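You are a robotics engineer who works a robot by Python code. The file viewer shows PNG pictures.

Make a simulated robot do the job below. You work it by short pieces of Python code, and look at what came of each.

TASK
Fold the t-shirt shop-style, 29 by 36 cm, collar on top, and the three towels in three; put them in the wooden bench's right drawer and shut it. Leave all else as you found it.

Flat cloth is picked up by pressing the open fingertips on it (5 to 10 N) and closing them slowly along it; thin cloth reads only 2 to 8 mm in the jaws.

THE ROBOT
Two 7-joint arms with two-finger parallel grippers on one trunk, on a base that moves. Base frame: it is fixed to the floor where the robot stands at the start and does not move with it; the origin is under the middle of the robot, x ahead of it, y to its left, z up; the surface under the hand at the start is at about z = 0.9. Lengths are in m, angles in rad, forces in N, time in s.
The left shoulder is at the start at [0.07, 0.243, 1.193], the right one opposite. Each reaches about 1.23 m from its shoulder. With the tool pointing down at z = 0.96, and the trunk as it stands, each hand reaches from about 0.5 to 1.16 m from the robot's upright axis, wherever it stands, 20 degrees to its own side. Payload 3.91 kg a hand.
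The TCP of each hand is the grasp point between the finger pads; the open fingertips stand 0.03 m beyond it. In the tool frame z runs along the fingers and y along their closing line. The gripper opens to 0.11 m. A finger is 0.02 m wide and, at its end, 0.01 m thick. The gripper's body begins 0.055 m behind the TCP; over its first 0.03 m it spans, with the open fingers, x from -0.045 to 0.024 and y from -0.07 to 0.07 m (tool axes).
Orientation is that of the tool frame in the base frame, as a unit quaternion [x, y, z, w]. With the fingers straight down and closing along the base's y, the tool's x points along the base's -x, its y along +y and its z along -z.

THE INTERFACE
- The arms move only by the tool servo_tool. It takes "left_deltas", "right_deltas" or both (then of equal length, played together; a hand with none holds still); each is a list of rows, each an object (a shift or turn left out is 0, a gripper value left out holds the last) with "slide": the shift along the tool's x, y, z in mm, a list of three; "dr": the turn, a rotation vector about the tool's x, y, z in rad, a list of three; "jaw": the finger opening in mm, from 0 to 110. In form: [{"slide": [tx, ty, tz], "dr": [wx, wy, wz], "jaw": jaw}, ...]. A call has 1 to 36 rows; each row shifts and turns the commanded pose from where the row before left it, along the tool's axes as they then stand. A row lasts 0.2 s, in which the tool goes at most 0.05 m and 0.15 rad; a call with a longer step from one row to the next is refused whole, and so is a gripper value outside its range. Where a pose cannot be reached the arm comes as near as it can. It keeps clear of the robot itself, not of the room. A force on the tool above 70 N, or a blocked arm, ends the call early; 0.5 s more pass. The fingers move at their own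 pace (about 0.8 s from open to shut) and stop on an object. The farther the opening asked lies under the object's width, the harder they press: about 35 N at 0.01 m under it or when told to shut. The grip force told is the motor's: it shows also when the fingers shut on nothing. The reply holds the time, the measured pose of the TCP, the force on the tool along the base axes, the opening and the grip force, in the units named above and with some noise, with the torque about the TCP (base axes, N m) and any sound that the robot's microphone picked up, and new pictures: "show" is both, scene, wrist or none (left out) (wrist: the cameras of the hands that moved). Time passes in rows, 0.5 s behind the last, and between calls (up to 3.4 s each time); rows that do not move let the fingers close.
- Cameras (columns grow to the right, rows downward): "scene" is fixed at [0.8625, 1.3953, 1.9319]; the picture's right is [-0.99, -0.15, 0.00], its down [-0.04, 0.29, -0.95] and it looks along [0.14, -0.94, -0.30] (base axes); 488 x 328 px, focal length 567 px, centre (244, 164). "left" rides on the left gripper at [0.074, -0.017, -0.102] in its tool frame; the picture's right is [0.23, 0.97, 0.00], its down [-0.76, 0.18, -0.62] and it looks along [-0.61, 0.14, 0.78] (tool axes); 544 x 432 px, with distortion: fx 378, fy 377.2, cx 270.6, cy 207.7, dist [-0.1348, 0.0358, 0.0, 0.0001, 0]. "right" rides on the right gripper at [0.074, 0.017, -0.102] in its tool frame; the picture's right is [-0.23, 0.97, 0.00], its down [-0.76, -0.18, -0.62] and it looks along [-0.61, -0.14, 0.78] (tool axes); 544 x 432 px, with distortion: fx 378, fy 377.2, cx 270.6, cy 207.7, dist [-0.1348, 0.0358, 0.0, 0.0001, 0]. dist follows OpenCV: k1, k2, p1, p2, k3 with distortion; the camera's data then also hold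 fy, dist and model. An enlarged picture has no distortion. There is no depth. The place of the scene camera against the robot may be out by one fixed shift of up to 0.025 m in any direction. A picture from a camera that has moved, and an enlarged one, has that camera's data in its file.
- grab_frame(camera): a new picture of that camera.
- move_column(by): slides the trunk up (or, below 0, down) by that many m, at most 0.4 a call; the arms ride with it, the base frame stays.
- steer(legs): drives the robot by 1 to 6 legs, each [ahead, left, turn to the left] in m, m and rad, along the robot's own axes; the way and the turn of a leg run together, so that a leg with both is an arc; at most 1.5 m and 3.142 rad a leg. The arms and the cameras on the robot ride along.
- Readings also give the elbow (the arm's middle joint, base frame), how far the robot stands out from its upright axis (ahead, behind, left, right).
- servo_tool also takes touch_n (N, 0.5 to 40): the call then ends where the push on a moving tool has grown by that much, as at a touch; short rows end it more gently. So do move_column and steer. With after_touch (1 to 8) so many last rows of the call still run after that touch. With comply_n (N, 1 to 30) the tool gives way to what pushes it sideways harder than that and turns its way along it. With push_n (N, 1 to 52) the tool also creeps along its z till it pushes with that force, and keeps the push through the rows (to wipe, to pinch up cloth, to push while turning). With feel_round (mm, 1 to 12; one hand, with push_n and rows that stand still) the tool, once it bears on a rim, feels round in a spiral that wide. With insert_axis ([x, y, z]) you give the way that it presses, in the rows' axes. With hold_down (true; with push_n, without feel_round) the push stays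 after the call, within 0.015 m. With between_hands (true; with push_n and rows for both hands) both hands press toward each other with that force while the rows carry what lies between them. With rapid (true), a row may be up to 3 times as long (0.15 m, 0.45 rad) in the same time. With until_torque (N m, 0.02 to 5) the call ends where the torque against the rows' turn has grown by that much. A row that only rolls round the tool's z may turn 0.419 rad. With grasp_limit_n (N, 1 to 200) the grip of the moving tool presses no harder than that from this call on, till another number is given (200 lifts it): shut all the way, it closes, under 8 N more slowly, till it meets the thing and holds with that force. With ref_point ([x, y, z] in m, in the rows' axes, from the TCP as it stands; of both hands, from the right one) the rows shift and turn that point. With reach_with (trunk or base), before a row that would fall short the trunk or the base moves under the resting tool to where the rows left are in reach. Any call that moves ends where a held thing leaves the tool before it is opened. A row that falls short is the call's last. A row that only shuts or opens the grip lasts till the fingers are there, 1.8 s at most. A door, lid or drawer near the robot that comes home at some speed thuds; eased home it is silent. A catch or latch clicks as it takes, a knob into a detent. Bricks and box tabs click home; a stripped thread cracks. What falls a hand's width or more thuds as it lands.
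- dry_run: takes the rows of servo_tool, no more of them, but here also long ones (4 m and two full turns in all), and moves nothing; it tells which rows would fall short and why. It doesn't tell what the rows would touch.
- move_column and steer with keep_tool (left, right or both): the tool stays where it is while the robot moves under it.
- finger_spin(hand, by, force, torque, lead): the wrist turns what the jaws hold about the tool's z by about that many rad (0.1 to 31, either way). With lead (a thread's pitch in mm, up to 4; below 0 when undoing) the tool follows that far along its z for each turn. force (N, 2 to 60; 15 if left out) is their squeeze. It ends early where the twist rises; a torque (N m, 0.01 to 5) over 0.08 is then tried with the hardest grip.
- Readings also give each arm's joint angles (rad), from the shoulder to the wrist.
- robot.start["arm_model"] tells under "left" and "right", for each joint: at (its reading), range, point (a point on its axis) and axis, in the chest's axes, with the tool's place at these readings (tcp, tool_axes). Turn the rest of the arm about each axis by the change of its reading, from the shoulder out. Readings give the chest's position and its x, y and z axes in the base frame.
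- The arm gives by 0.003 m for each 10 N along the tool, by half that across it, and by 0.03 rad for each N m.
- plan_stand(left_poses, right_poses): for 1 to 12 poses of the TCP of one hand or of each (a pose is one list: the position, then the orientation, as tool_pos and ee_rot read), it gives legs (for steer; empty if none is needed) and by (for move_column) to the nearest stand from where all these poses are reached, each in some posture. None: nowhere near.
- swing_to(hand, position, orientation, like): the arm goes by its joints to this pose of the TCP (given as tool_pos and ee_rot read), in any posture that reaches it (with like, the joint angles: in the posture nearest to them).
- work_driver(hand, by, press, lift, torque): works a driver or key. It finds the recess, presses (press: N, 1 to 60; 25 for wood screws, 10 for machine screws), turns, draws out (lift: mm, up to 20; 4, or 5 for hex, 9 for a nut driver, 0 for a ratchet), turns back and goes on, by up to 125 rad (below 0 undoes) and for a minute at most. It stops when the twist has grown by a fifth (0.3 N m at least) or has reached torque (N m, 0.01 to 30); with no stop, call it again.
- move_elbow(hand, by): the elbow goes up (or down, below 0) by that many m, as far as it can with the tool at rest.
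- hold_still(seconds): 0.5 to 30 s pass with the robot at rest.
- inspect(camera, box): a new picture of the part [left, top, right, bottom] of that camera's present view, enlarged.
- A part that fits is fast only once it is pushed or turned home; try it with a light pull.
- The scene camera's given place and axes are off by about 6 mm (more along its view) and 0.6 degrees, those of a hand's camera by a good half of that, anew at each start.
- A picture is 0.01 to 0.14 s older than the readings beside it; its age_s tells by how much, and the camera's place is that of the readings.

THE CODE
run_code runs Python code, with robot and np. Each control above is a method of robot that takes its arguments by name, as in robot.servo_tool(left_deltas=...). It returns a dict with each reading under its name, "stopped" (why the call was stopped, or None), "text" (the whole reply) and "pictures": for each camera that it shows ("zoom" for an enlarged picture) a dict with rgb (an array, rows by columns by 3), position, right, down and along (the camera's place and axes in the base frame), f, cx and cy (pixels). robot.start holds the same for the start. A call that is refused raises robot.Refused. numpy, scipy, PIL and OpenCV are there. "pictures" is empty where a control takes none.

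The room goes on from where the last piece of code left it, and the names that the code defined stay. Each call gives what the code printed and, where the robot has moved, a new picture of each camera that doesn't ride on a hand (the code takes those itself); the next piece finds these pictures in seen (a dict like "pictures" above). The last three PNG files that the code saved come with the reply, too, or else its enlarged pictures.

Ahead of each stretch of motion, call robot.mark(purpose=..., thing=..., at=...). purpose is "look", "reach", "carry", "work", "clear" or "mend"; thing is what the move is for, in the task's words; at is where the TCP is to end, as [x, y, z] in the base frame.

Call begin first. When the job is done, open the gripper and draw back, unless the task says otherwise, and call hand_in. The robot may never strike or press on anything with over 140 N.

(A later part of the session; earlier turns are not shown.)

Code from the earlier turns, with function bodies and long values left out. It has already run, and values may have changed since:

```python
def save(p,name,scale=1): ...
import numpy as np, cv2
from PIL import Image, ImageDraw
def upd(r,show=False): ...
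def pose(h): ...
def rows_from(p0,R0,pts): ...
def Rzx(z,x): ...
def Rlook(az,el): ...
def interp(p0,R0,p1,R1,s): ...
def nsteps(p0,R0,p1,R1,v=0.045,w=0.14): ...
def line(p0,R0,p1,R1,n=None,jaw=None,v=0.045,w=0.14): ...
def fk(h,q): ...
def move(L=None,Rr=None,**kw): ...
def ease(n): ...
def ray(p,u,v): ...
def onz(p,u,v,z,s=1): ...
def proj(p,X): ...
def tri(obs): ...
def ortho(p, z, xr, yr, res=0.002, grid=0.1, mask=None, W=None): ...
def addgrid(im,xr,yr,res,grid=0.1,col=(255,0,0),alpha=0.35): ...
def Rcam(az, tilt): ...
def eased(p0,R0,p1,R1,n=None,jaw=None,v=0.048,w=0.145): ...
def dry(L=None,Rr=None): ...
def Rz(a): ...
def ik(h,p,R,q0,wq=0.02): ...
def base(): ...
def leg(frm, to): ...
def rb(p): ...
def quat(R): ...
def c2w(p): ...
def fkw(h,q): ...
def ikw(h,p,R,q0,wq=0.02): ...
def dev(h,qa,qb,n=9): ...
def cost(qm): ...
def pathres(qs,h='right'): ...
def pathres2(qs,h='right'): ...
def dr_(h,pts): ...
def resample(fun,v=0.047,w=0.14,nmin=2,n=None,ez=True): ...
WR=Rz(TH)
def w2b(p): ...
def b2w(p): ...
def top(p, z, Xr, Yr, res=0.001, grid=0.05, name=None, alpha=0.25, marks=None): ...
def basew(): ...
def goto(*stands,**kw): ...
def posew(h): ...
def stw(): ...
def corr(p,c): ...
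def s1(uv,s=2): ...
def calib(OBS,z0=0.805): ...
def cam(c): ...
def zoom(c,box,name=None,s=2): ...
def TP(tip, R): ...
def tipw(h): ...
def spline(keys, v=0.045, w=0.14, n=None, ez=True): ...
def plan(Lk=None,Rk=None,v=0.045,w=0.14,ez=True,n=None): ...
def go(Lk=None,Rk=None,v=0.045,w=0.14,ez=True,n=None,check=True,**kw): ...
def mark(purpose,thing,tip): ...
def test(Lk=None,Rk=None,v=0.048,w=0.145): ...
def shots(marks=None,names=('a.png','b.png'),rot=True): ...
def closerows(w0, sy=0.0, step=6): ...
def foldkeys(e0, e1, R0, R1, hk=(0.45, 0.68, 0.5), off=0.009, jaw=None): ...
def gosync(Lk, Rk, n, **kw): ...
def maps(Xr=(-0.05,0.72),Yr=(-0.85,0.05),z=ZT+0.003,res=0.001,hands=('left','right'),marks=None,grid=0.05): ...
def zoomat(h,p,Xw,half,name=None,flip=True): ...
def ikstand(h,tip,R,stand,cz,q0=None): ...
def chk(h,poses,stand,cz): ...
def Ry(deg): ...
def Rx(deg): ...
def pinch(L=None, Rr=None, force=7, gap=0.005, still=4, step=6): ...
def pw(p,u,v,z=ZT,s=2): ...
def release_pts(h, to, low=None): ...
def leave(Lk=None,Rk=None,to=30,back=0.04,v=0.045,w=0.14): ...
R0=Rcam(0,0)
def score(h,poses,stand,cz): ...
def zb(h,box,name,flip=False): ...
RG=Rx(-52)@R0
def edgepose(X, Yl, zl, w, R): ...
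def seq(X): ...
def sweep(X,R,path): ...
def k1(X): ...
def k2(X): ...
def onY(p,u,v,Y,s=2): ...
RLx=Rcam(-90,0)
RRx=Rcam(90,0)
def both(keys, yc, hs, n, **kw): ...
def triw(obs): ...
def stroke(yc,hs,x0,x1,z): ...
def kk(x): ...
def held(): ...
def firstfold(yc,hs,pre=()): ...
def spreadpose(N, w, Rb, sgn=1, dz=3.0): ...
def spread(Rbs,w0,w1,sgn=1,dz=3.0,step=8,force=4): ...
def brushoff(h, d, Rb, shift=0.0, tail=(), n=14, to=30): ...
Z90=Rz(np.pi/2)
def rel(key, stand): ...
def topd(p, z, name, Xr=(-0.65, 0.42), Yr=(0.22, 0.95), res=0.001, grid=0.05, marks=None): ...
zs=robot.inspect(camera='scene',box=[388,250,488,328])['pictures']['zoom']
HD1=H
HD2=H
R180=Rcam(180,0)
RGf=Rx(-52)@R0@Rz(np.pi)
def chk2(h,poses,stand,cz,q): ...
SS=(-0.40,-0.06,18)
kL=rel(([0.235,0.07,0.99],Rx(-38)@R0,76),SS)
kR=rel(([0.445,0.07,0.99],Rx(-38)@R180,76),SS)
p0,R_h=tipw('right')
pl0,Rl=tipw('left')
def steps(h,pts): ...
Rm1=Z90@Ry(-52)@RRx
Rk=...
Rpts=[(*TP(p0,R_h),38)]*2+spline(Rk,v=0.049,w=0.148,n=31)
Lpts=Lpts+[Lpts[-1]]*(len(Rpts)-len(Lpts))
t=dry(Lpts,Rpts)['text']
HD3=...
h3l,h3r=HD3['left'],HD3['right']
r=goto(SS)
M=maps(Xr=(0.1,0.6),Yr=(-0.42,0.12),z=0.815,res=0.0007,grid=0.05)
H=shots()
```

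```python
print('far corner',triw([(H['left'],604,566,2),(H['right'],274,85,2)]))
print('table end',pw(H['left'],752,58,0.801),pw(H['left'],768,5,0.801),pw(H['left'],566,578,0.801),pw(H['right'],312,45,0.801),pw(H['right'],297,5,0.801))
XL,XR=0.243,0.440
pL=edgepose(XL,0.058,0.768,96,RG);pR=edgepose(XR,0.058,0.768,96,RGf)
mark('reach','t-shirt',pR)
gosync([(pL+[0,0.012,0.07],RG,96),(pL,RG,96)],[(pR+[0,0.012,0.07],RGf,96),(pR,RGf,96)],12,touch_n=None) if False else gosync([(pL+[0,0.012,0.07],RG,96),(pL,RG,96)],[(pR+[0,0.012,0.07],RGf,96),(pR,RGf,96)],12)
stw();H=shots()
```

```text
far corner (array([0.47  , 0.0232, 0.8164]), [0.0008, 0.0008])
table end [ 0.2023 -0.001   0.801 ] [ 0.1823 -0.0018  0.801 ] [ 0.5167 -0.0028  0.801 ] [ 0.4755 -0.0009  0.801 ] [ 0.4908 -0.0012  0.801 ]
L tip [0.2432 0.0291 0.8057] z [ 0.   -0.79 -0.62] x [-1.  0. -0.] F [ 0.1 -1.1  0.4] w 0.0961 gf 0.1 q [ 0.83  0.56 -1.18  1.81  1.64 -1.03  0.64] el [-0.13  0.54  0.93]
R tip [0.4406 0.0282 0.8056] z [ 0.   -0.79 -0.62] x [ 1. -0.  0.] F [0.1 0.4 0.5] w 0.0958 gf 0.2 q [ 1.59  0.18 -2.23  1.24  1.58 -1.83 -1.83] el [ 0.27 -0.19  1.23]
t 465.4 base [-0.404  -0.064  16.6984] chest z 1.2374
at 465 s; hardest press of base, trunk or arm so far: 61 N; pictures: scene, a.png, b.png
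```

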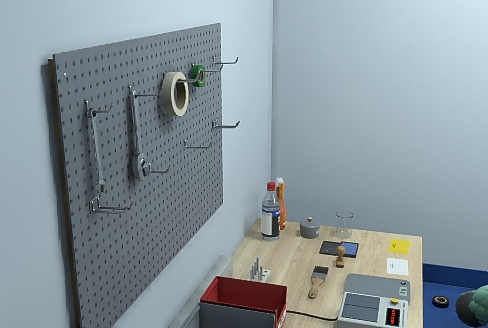

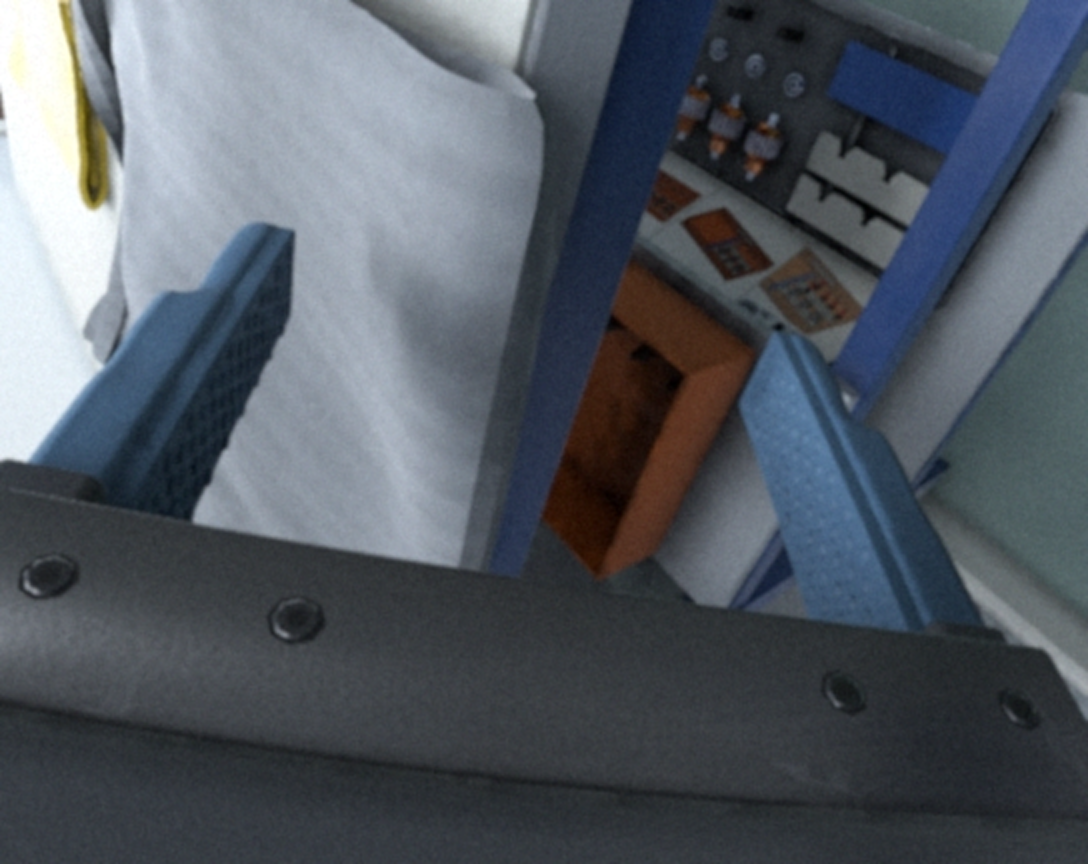

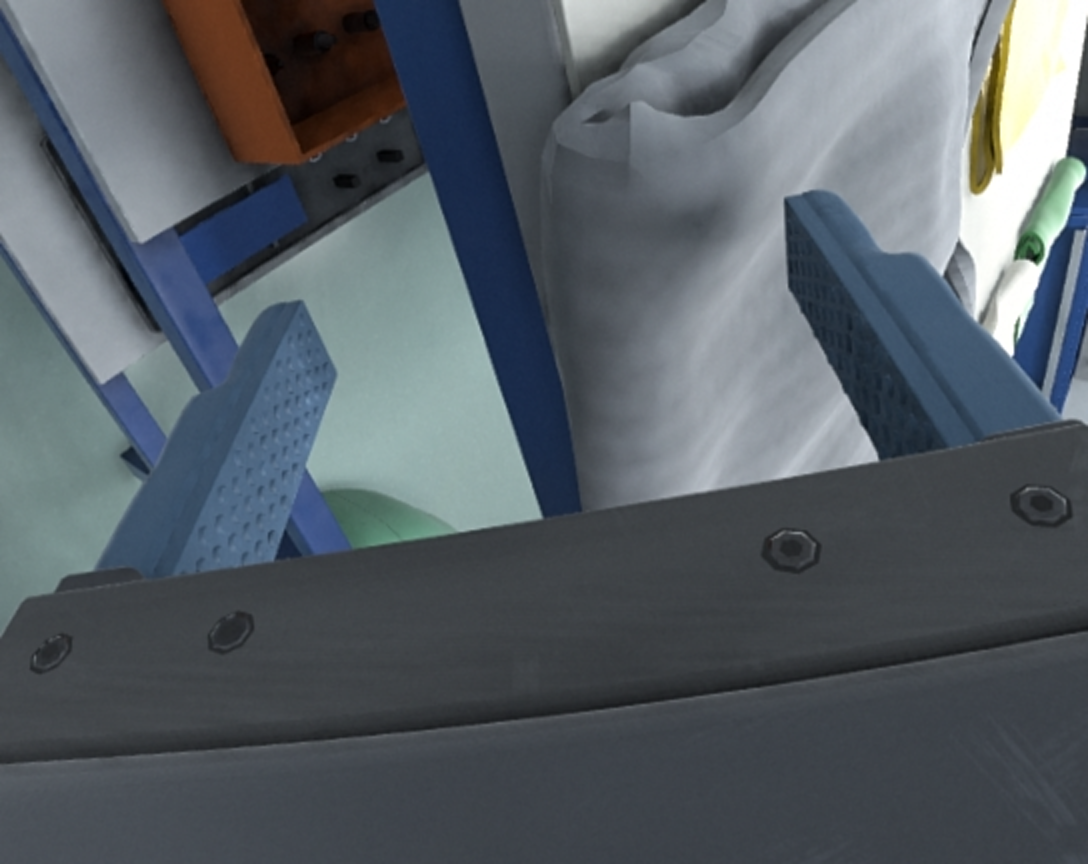

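```python
def onX(p,u,v,X,s=2):
    o,d=ray(p,*s1((u,v),s));o=b2w(o);d=d@WR;return (o+d*(X-o[0])/d[0]).round(4),o.round(3)
def rayYZ(p,u,v):
    o,d=ray(p,*s1((u,v),2));o=b2w(o);d=d@WR;t=(0-o[1])/d[1];return 'z at Y=0: %.4f X %.3f slope %.2f'%((o+d*t)[2],(o+d*t)[0],d[2]/d[1])
for u,v in[(543,130),(520,270),(490,420),(462,560)]: print('L sil',rayYZ(H['left'],u,v))
for u,v in[(527,40),(540,10),(625,10),(600,130)]: print('L tab',rayYZ(H['left'],u,v))
for u,v in[(543,160),(545,250),(563,400),(580,505)]: print('R sil',rayYZ(H['right'],u,v))
for u,v in[(580,80),(563,10),(548,10),(460,10)]: print('R tab',rayYZ(H['right'],u,v))
for h,u,v in(('left',797,95),('left',740,270),('left',680,420),('right',290,130),('right',345,290),('right',440,490)): print('above',h,rayYZ(M[h],u,v))
z=zb('left',[200,0,340,112],'a.png');z=zb('right',[240,0,400,128],'b.png')
```

```text
L sil z at Y=0: 0.7901 X 0.215 slope 0.91
L sil z at Y=0: 0.7868 X 0.250 slope 0.94
L sil z at Y=0: 0.7844 X 0.298 slope 0.96
L sil z at Y=0: 0.7814 X 0.362 slope 0.98
L tab z at Y=0: 0.7997 X 0.196 slope 0.83
L tab z at Y=0: 0.7982 X 0.191 slope 0.84
L tab z at Y=0: 0.7757 X 0.189 slope 1.03
L tab z at Y=0: 0.7731 X 0.215 slope 1.05
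R sil z at Y=0: 0.7885 X 0.457 slope 0.92
R sil z at Y=0: 0.7822 X 0.434 slope 0.97
R sil z at Y=0: 0.7745 X 0.384 slope 1.03
R sil z at Y=0: 0.7692 X 0.337 slope 1.07
R tab z at Y=0: 0.8033 X 0.475 slope 0.80
R tab z at Y=0: 0.8026 X 0.489 slope 0.80
R tab z at Y=0: 0.7990 X 0.489 slope 0.83
R tab z at Y=0: 0.7756 X 0.491 slope 1.02
above left z at Y=0: 0.7316 X 0.221 slope 3.25
above left z at Y=0: 0.7135 X 0.321 slope 3.41
above left z at Y=0: 0.7122 X 0.430 slope 3.42
above right z at Y=0: 0.7272 X 0.433 slope 3.52
above right z at Y=0: 0.6947 X 0.329 slope 3.82
above right z at Y=0: 0.6954 X 0.156 slope 3.81
at 465 s; hardest press of base, trunk or arm so far: 61 N; pictures: a.png, b.png
```

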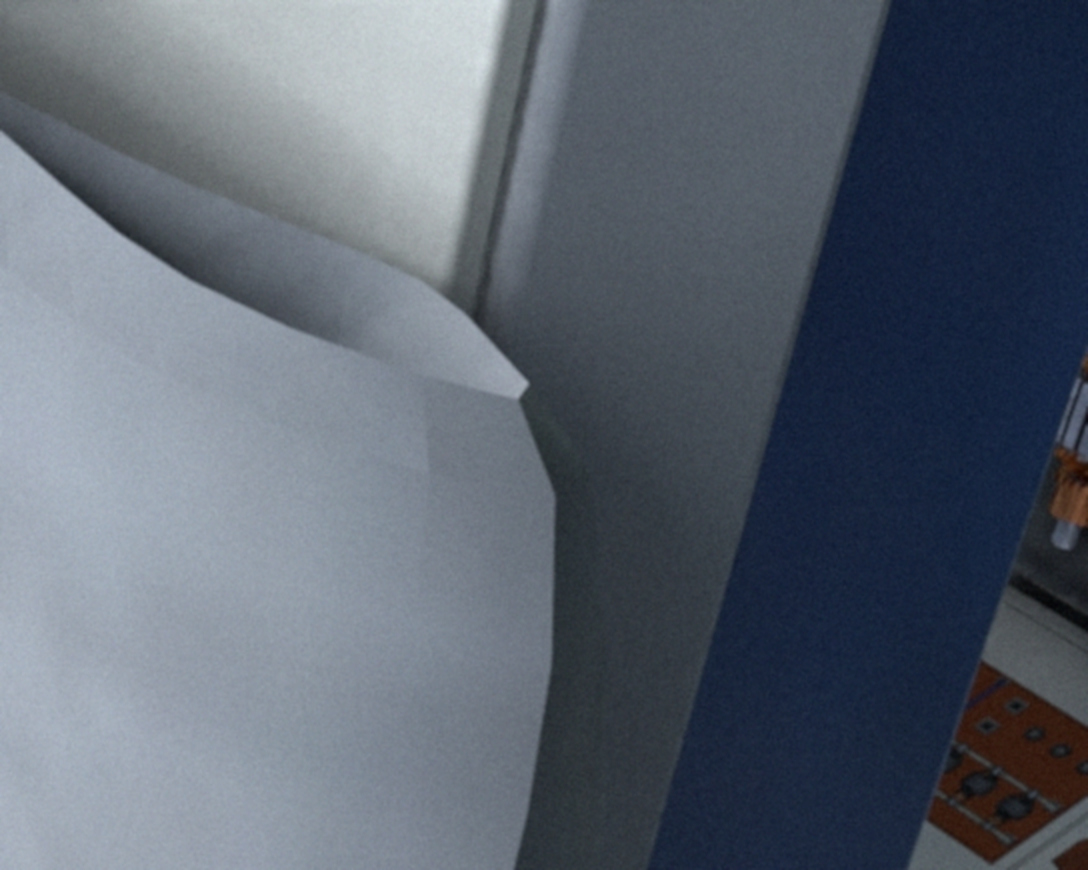

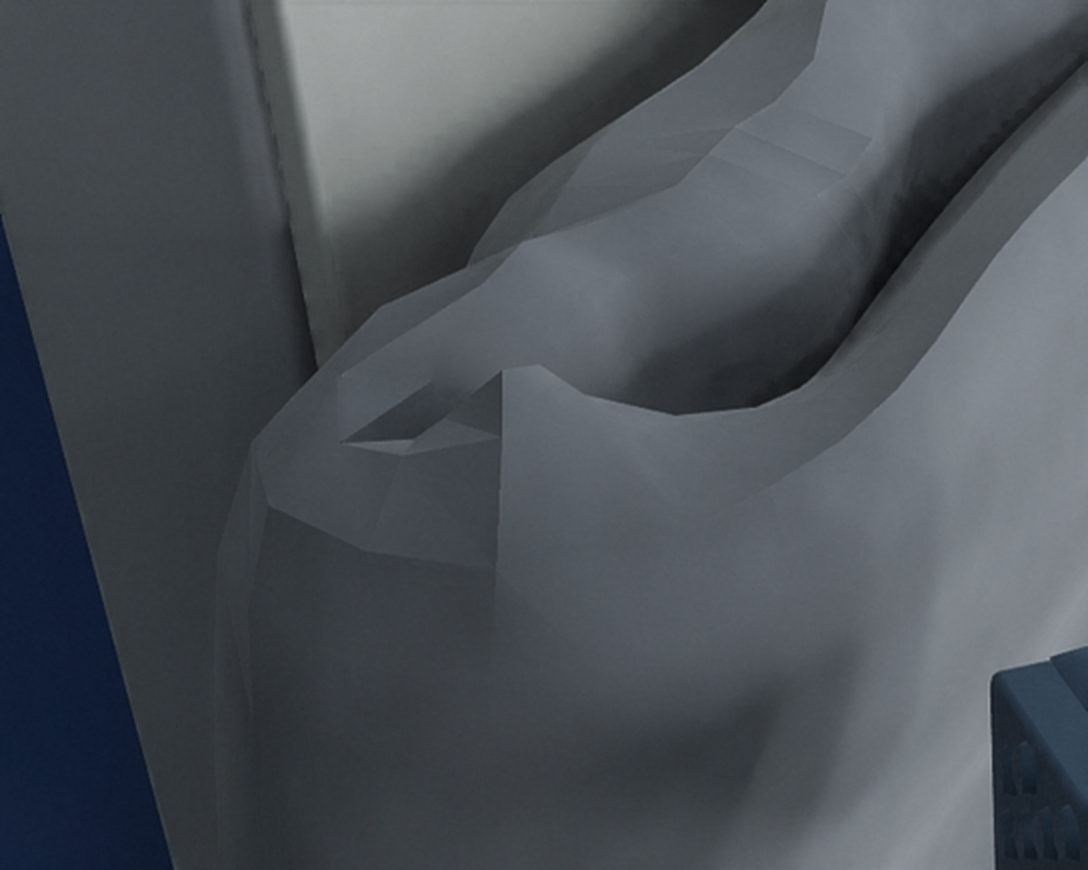

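```python
pathS=[(0.048,0.769,94,92),(0.032,0.773,86,82),(0.016,0.778,77,74),(0.007,0.784,68,65),(0.0045,0.791,58,55),(0.0035,0.798,47,44),(0.001,0.804,36,32),(-0.001,0.806,25,21),(-0.001,0.806,15,11),(-0.001,0.806,9,0),(-0.001,0.806,9,0),(-0.001,0.806,9,0)]
L=sweep(XL,RG,pathS);R_=sweep(XR,RGf,pathS)
t=dry(L,R_)['text'];print(t)
if 'every row' in t:
    r=move(L,R_);print(r['stopped']);stw();H=shots()
```

```text
every row is in reach
None
L tip [ 0.2431 -0.0047  0.8113] z [ 0.   -0.79 -0.61] x [-1.  0. -0.] F [ 0.6 -2.1  4.8] w 0.0079 gf 34.6 q [ 0.84  0.52 -1.19  1.82  1.61 -1.01  0.68] el [-0.12  0.52  0.92]
R tip [ 0.4404 -0.0044  0.8114] z [-0.   -0.79 -0.61] x [ 1.  0. -0.] F [-0.2 -1.2  7.1] w 0.0083 gf 33.5 q [ 1.62  0.22 -2.25  1.3   1.58 -1.83 -1.83] el [ 0.27 -0.21  1.24]
t 468.1 base [-0.404  -0.0641 16.6984] chest z 1.2364
at 468 s; hardest press of base, trunk or arm so far: 61 N; pictures: scene, a.png, b.png
```

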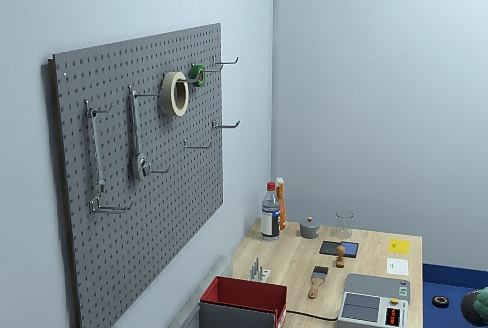

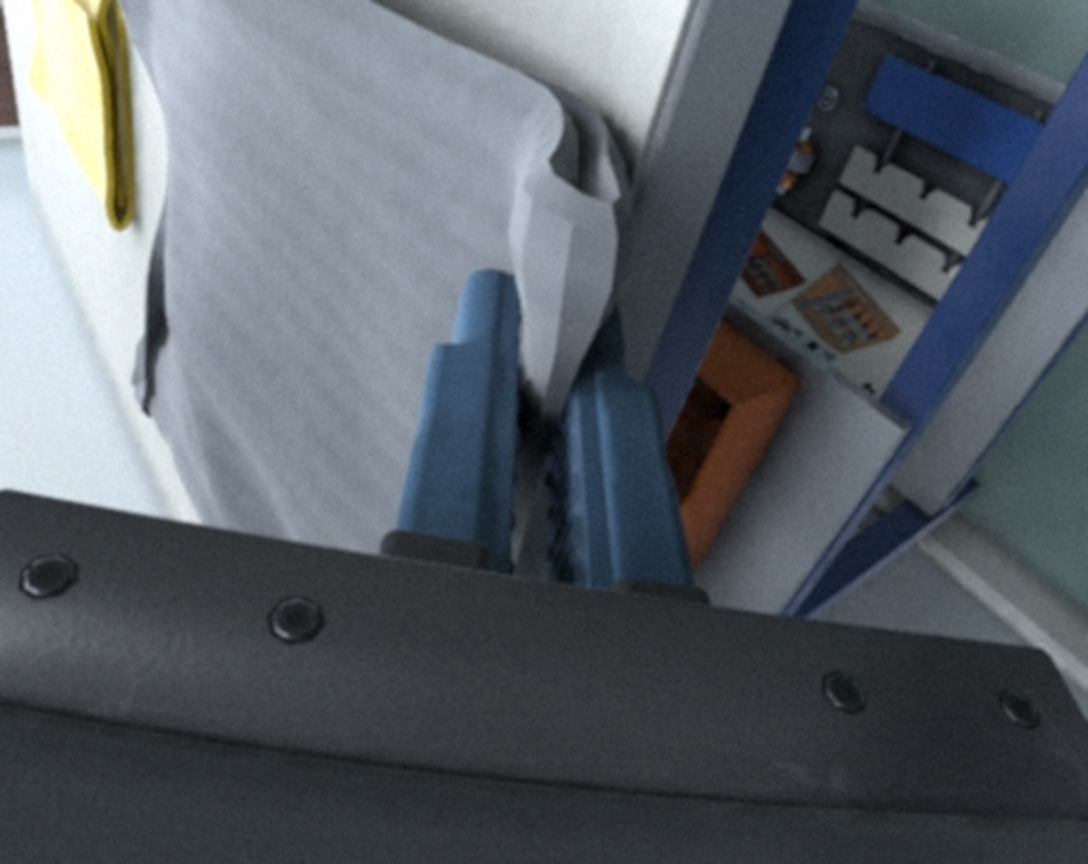

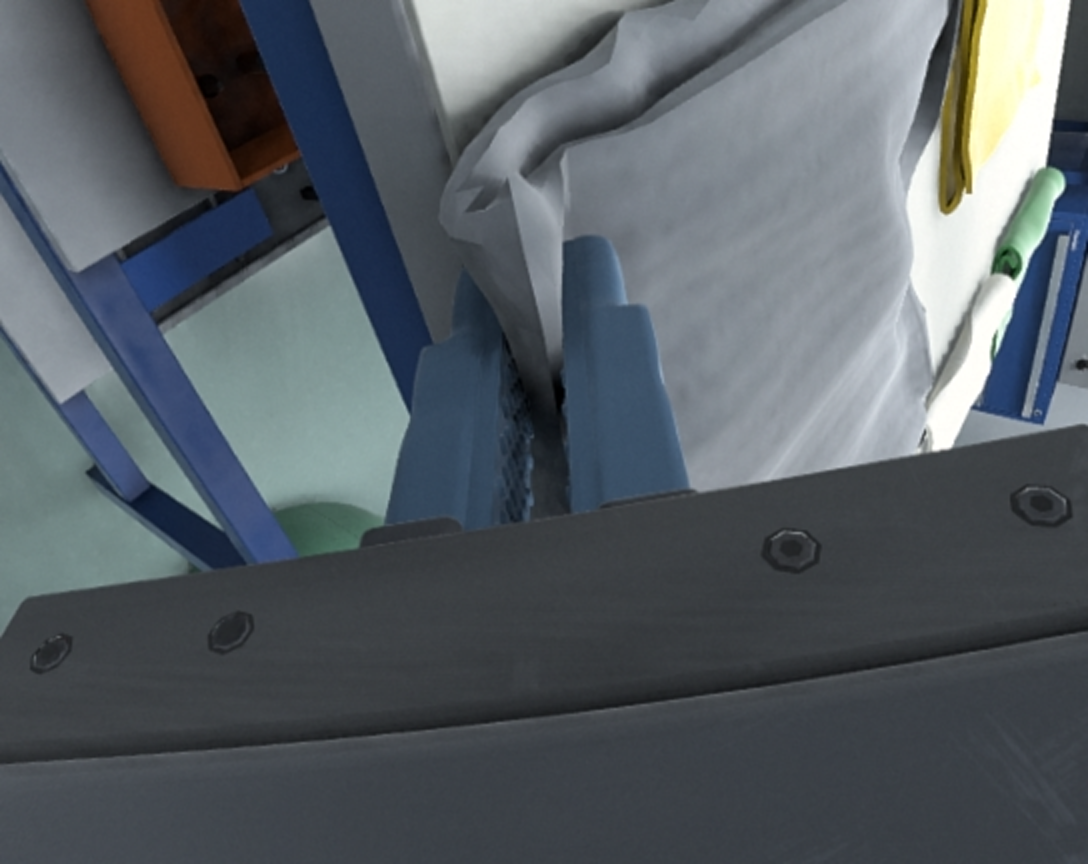

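```python
ks=[(-0.008,0.85,-49),(-0.04,1.0,-36),(-0.075,1.14,-20),(-0.07,1.225,-8)]
Lk=[([XL+0.0005,Y,z],Rx(t)@R0) for Y,z,t in ks];Rk=[([XR,Y,z],Rx(t)@R180) for Y,z,t in ks]
mark('carry','t-shirt',[-0.01,0.345,0.81])
r=gosync(Lk,Rk,18);print(r['stopped']);stw();H=shots()
```

```text
None
L tip [ 0.2458 -0.0715  1.2223] z [-0.   -0.13 -0.99] x [-1. -0.  0.] F [ 0.4 -0.5 -0.6] w 0.0076 gf 32.6 q [ 1.68  0.21 -1.28  1.79  1.77 -1.72  1.34] el [0.08 0.41 1.3 ]
R tip [ 0.4382 -0.0727  1.2217] z [ 0.   -0.13 -0.99] x [ 1. -0.  0.] F [ 0.5  0.4 -0.5] w 0.0076 gf 29.9 q [ 2.06  0.73 -1.87  1.66  1.87 -1.7  -1.98] el [ 0.19 -0.49  1.43]
t 472.9 base [-0.404  -0.064  16.6984] chest z 1.2369
at 474 s; hardest press of base, trunk or arm so far: 61 N; pictures: scene, a.png, b.png
```

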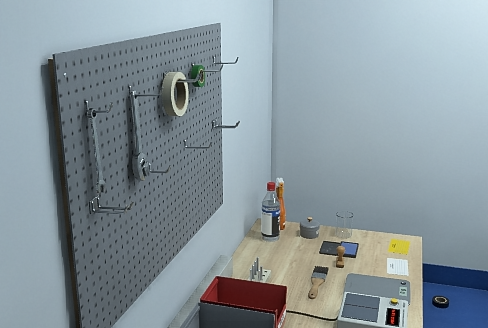

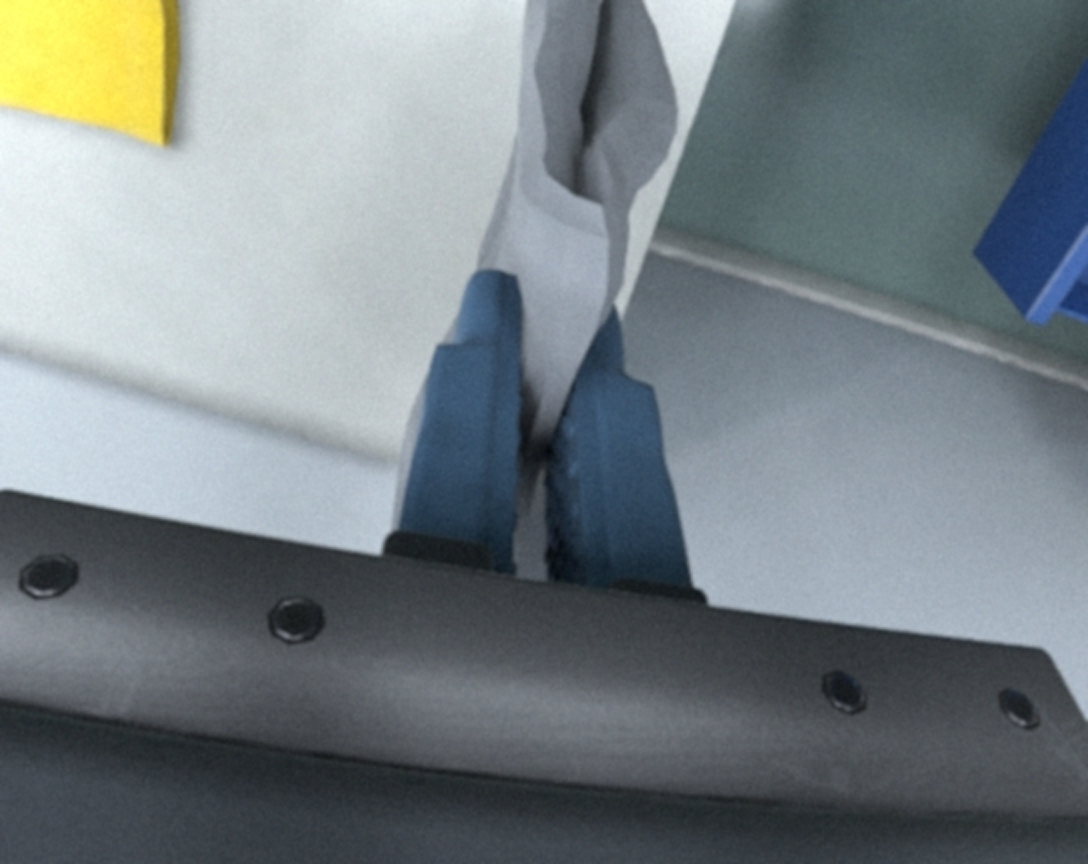

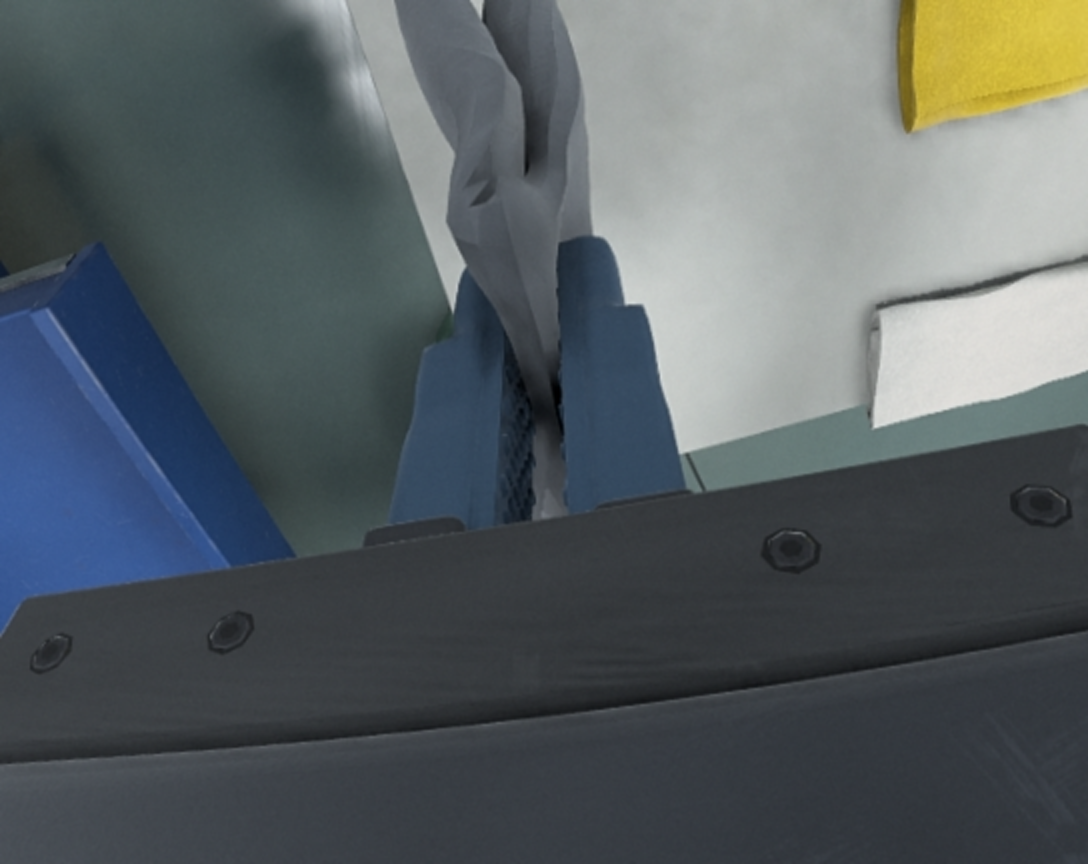

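```python
ycs=0.4445;hss=0.098
Lk=[];Rk=[]
for u in np.linspace(0,1,7)[1:]:
    c=np.array([0.342+(0.315-0.342)*u,-0.07+(ycs+0.07)*u,1.225+0.012*min(1,2*u)]);Mz=Rz(-np.pi/2*u);T=Rx(-8-4*u)
    Lk.append((c+Mz@np.array([-hss,0,0]),Mz@T@R0));Rk.append((c+Mz@np.array([hss,0,0]),Mz@T@R180))
print(Lk[-1][0],np.abs(Lk[-1][1]-Ry(-12)@RLx).max(),np.abs(Rk[-1][1]-Ry(-12)@RRx).max())
r=gosync(Lk,Rk,24);print(r['stopped']);stw();H=shots()
zs=robot.inspect(camera='scene',box=[328,208,488,328])['pictures']['zoom'];Image.fromarray(zs['rgb']).resize((1088,816),Image.LANCZOS).save('c.png')
```

```text
[0.315  0.5425 1.237 ] 0.41582338163551863 0.41582338163551863
None
L tip [0.3153 0.5418 1.2383] z [-0.21  0.   -0.98] x [0. 1. 0.] F [-0.3 -0.2 -0.2] w 0.0072 gf 31.7 q [ 1.99  0.77 -1.82  1.35  1.9  -1.88 -1.29] el [-0.14  0.63  1.4 ]
R tip [0.3152 0.3456 1.2385] z [-0.21 -0.   -0.98] x [-0. -1.  0.] F [ 0.6  0.7 -0.5] w 0.0076 gf 30.0 q [ 2.05  0.07 -1.89  1.22  2.32 -1.54 -0.24] el [ 0.2  -0.14  1.48]
t 481.0 base [-0.404  -0.064  16.6984] chest z 1.238
at 482 s; hardest press of base, trunk or arm so far: 61 N; pictures: scene, a.png, b.png, c.png
```

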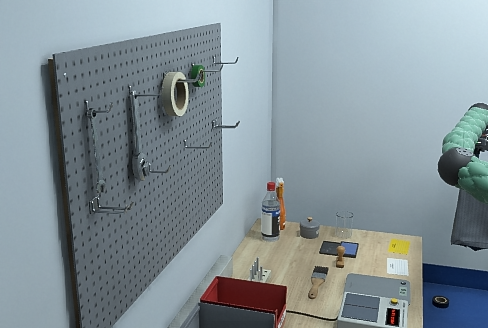

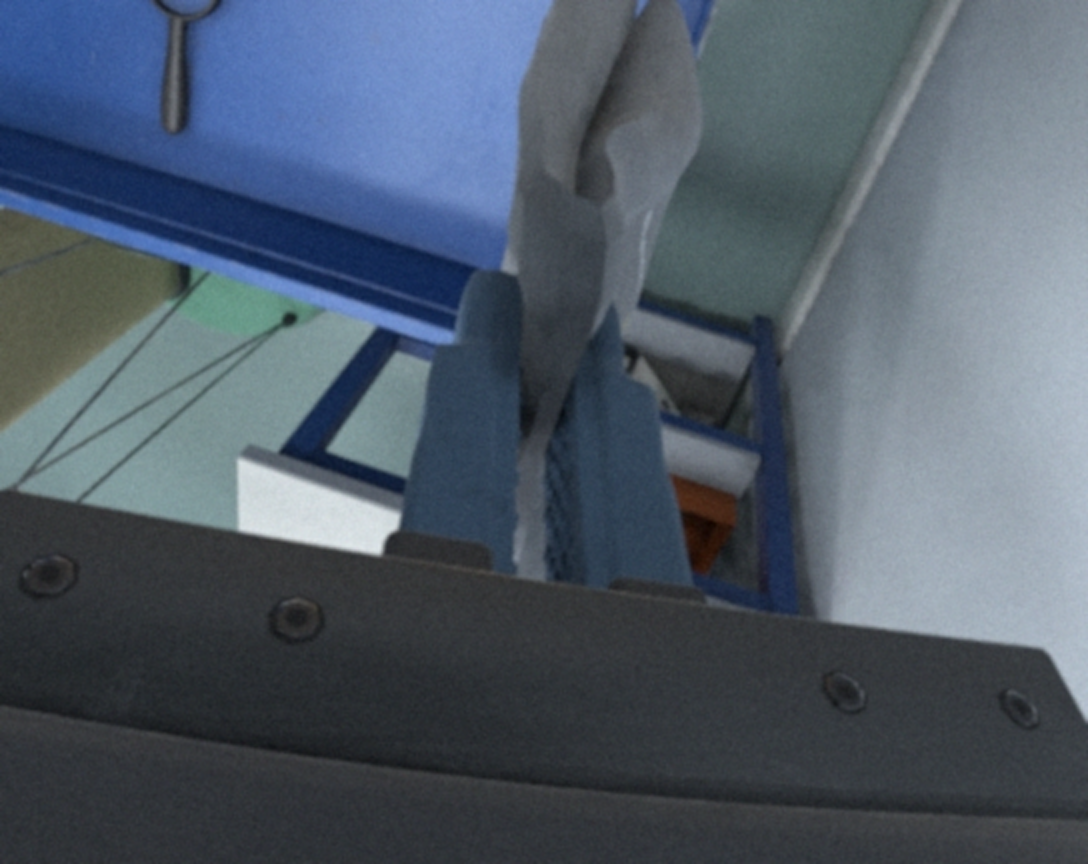

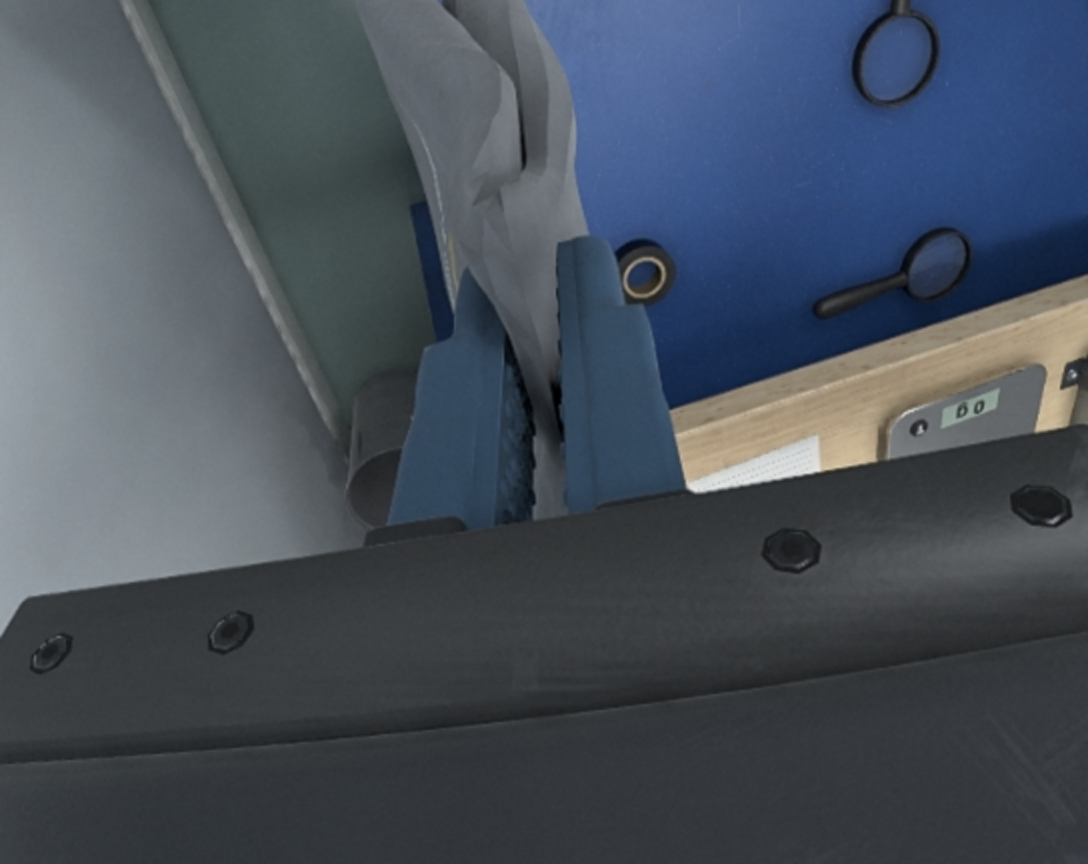

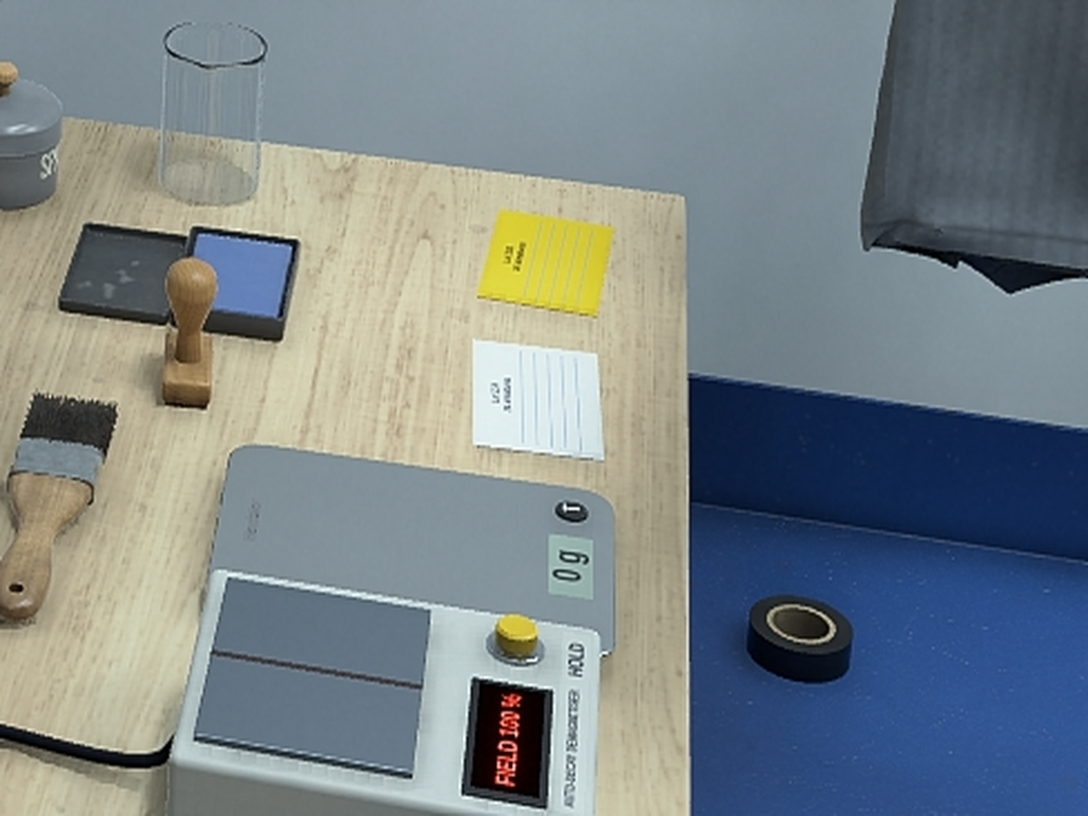

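```python
k=zs['rgb'].shape[1]/1088
for u,v in[(865,245),(1010,292),(1085,275)]: print(onX(zs,u*k,v*k,0.31,1)[0])
r=both([(0.322,1.15,0),(0.295,1.085,-11),(0.205,0.985,-22),(0.12,0.912,-28)],ycs,hss,20);print(r['stopped']);stw();H=shots()
zs=robot.inspect(camera='scene',box=[368,238,488,328])['pictures']['zoom'];Image.fromarray(zs['rgb']).resize((1088,816),Image.LANCZOS).save('c.png')
```

```text
[0.31   0.5931 0.9464]
[0.31   0.5025 0.9254]
[0.31   0.4596 0.9434]
None
L tip [0.1206 0.5417 0.9122] z [ 0.47  0.   -0.88] x [-0.  1. -0.] F [ 0.4 -0.2  0.1] w 0.0072 gf 31.2 q [ 1.65  1.4  -1.92  2.17  1.13 -0.92 -0.95] el [-0.43  0.73  1.24]
R tip [0.1204 0.3472 0.9116] z [ 0.47  0.   -0.88] x [ 0. -1. -0.] F [0.6 0.5 0. ] w 0.0076 gf 30.0 q [ 1.93 -0.15 -2.12  1.85  1.36 -1.21  0.76] el [ 0.18 -0.03  1.41]
t 486.6 base [-0.4041 -0.064  16.6984] chest z 1.2374
at 488 s; hardest press of base, trunk or arm so far: 61 N; pictures: scene, a.png, b.png, c.png
```

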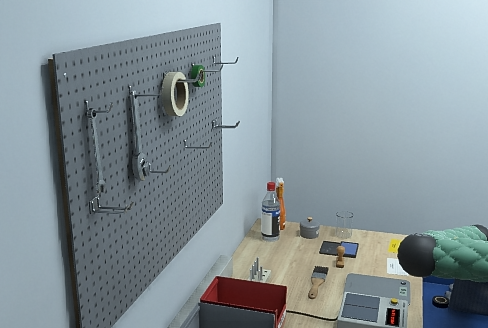

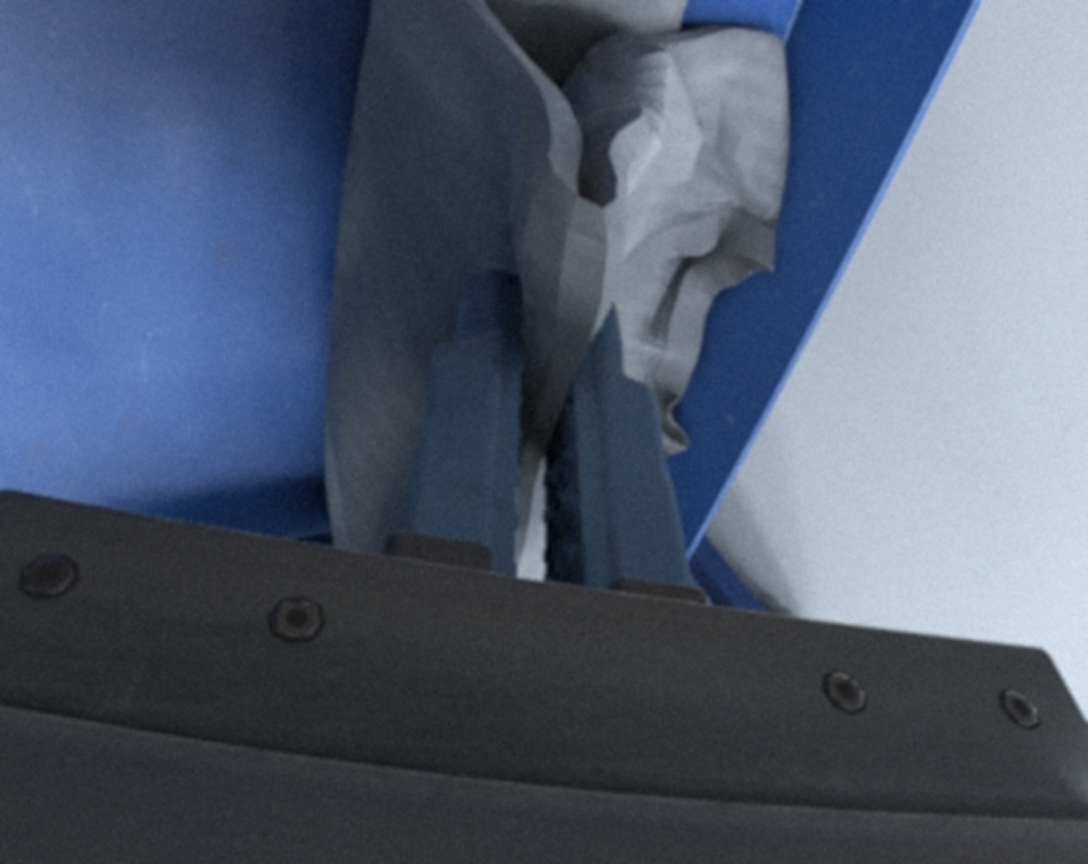

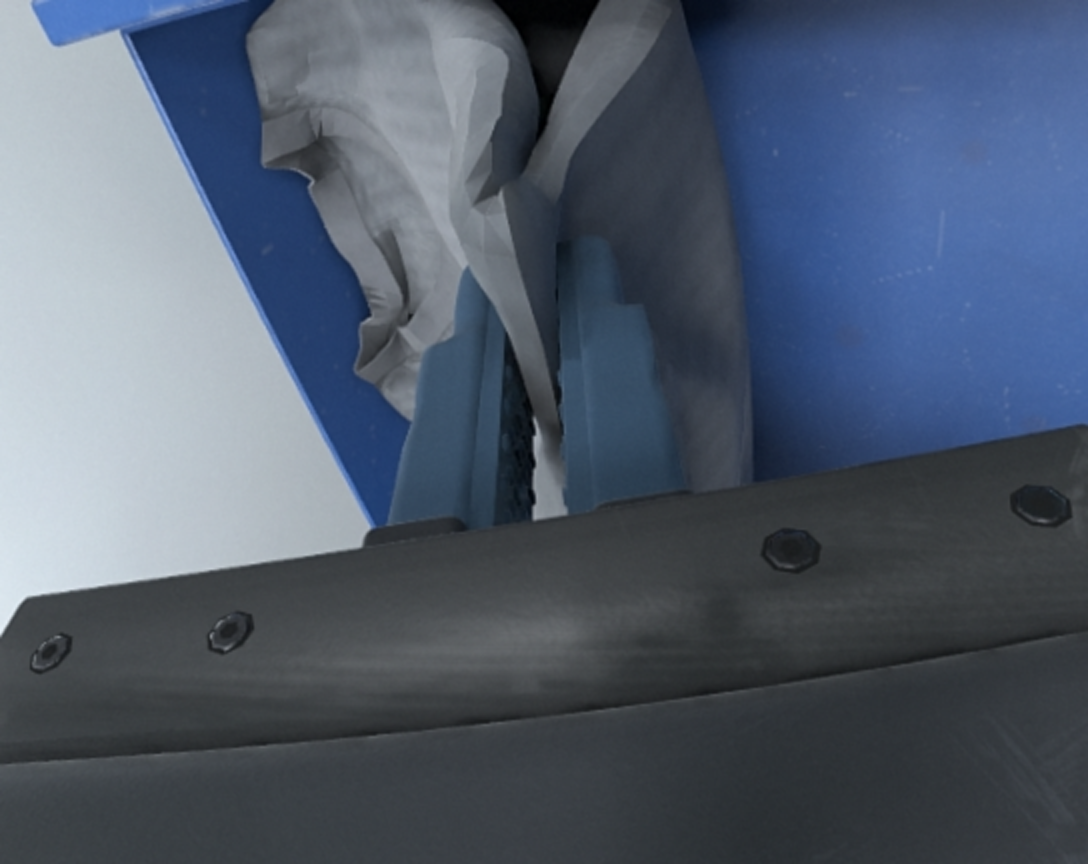

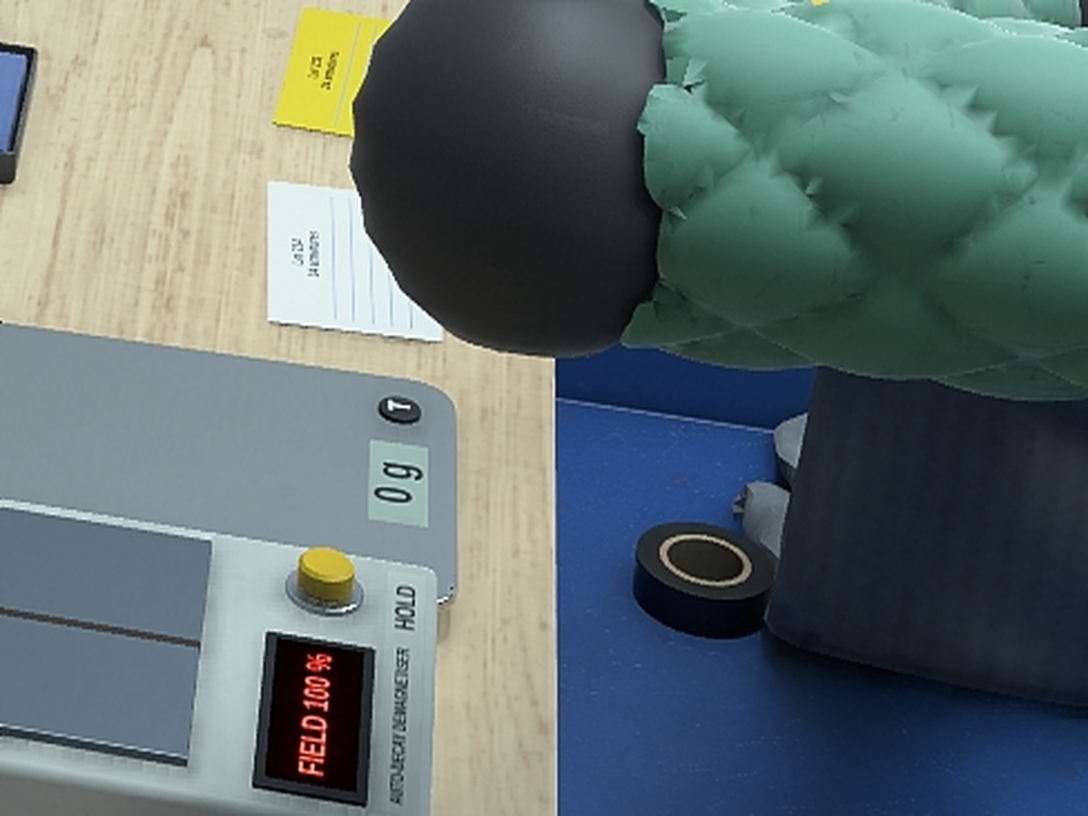

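```python
k=zs['rgb'].shape[1]/1088
for nm,u,v,z in[('hem corner',738,505,0.76),('hem top',750,483,0.77),('shoulder',780,430,0.765),('bulge foot',775,635,0.755),('bulge foot2',1085,705,0.755),('tape',705,562,0.772),('wall foot',700,420,0.753)]: print(nm,pw(zs,u*k,v*k,z,1))
print('collar tip L',triw([(H['left'],773,270,2),(H['right'],357,372,2)]),'collar tip R',triw([(H['left'],686,450,2),(H['right'],263,165,2)]))
for u,v in[(785,40),(788,130),(775,210)]: print('L shoulder',pw(H['left'],u,v,0.765))
for u,v in[(248,35),(258,100)]: print('R shoulder',pw(H['right'],u,v,0.765))
print('L hem corner',pw(H['left'],683,25,0.76),'bulge',[pw(H['left'],u,v,0.765) for u,v in[(368,5),(342,200),(325,430)]],[pw(H['right'],u,v,0.765) for u,v in[(683,5),(735,220),(752,470)]])
z=zb('left',[180,0,440,206],'a.png');z=zb('right',[100,0,380,222],'b.png')
```

```text
hem corner [0.2261 0.6023 0.76  ]
hem top [0.231  0.5976 0.77  ]
shoulder [0.2975 0.5801 0.765 ]
bulge foot [0.1194 0.5901 0.755 ]
bulge foot2 [0.0984 0.4591 0.755 ]
tape [0.1466 0.6215 0.772 ]
wall foot [0.3191 0.6159 0.753 ]
collar tip L (array([0.3284, 0.479 , 0.7997]), [0.0012, 0.0012]) collar tip R (array([0.3264, 0.3602, 0.8004]), [0.0022, 0.0022])
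L shoulder [0.3122 0.5767 0.765 ]
L shoulder [0.3369 0.537  0.765 ]
L shoulder [0.3518 0.4945 0.765 ]
R shoulder [0.3468 0.3112 0.765 ]
R shoulder [0.3583 0.3413 0.765 ]
L hem corner [0.2584 0.5737 0.76  ] bulge [array([0.1267, 0.5654, 0.765 ]), array([0.1247, 0.4966, 0.765 ]), array([0.1255, 0.3838, 0.765 ])] [array([0.1396, 0.3266, 0.765 ]), array([0.1291, 0.4057, 0.765 ]), array([0.1301, 0.5389, 0.765 ])]
at 489 s; hardest press of base, trunk or arm so far: 61 N; pictures: a.png, b.png
```

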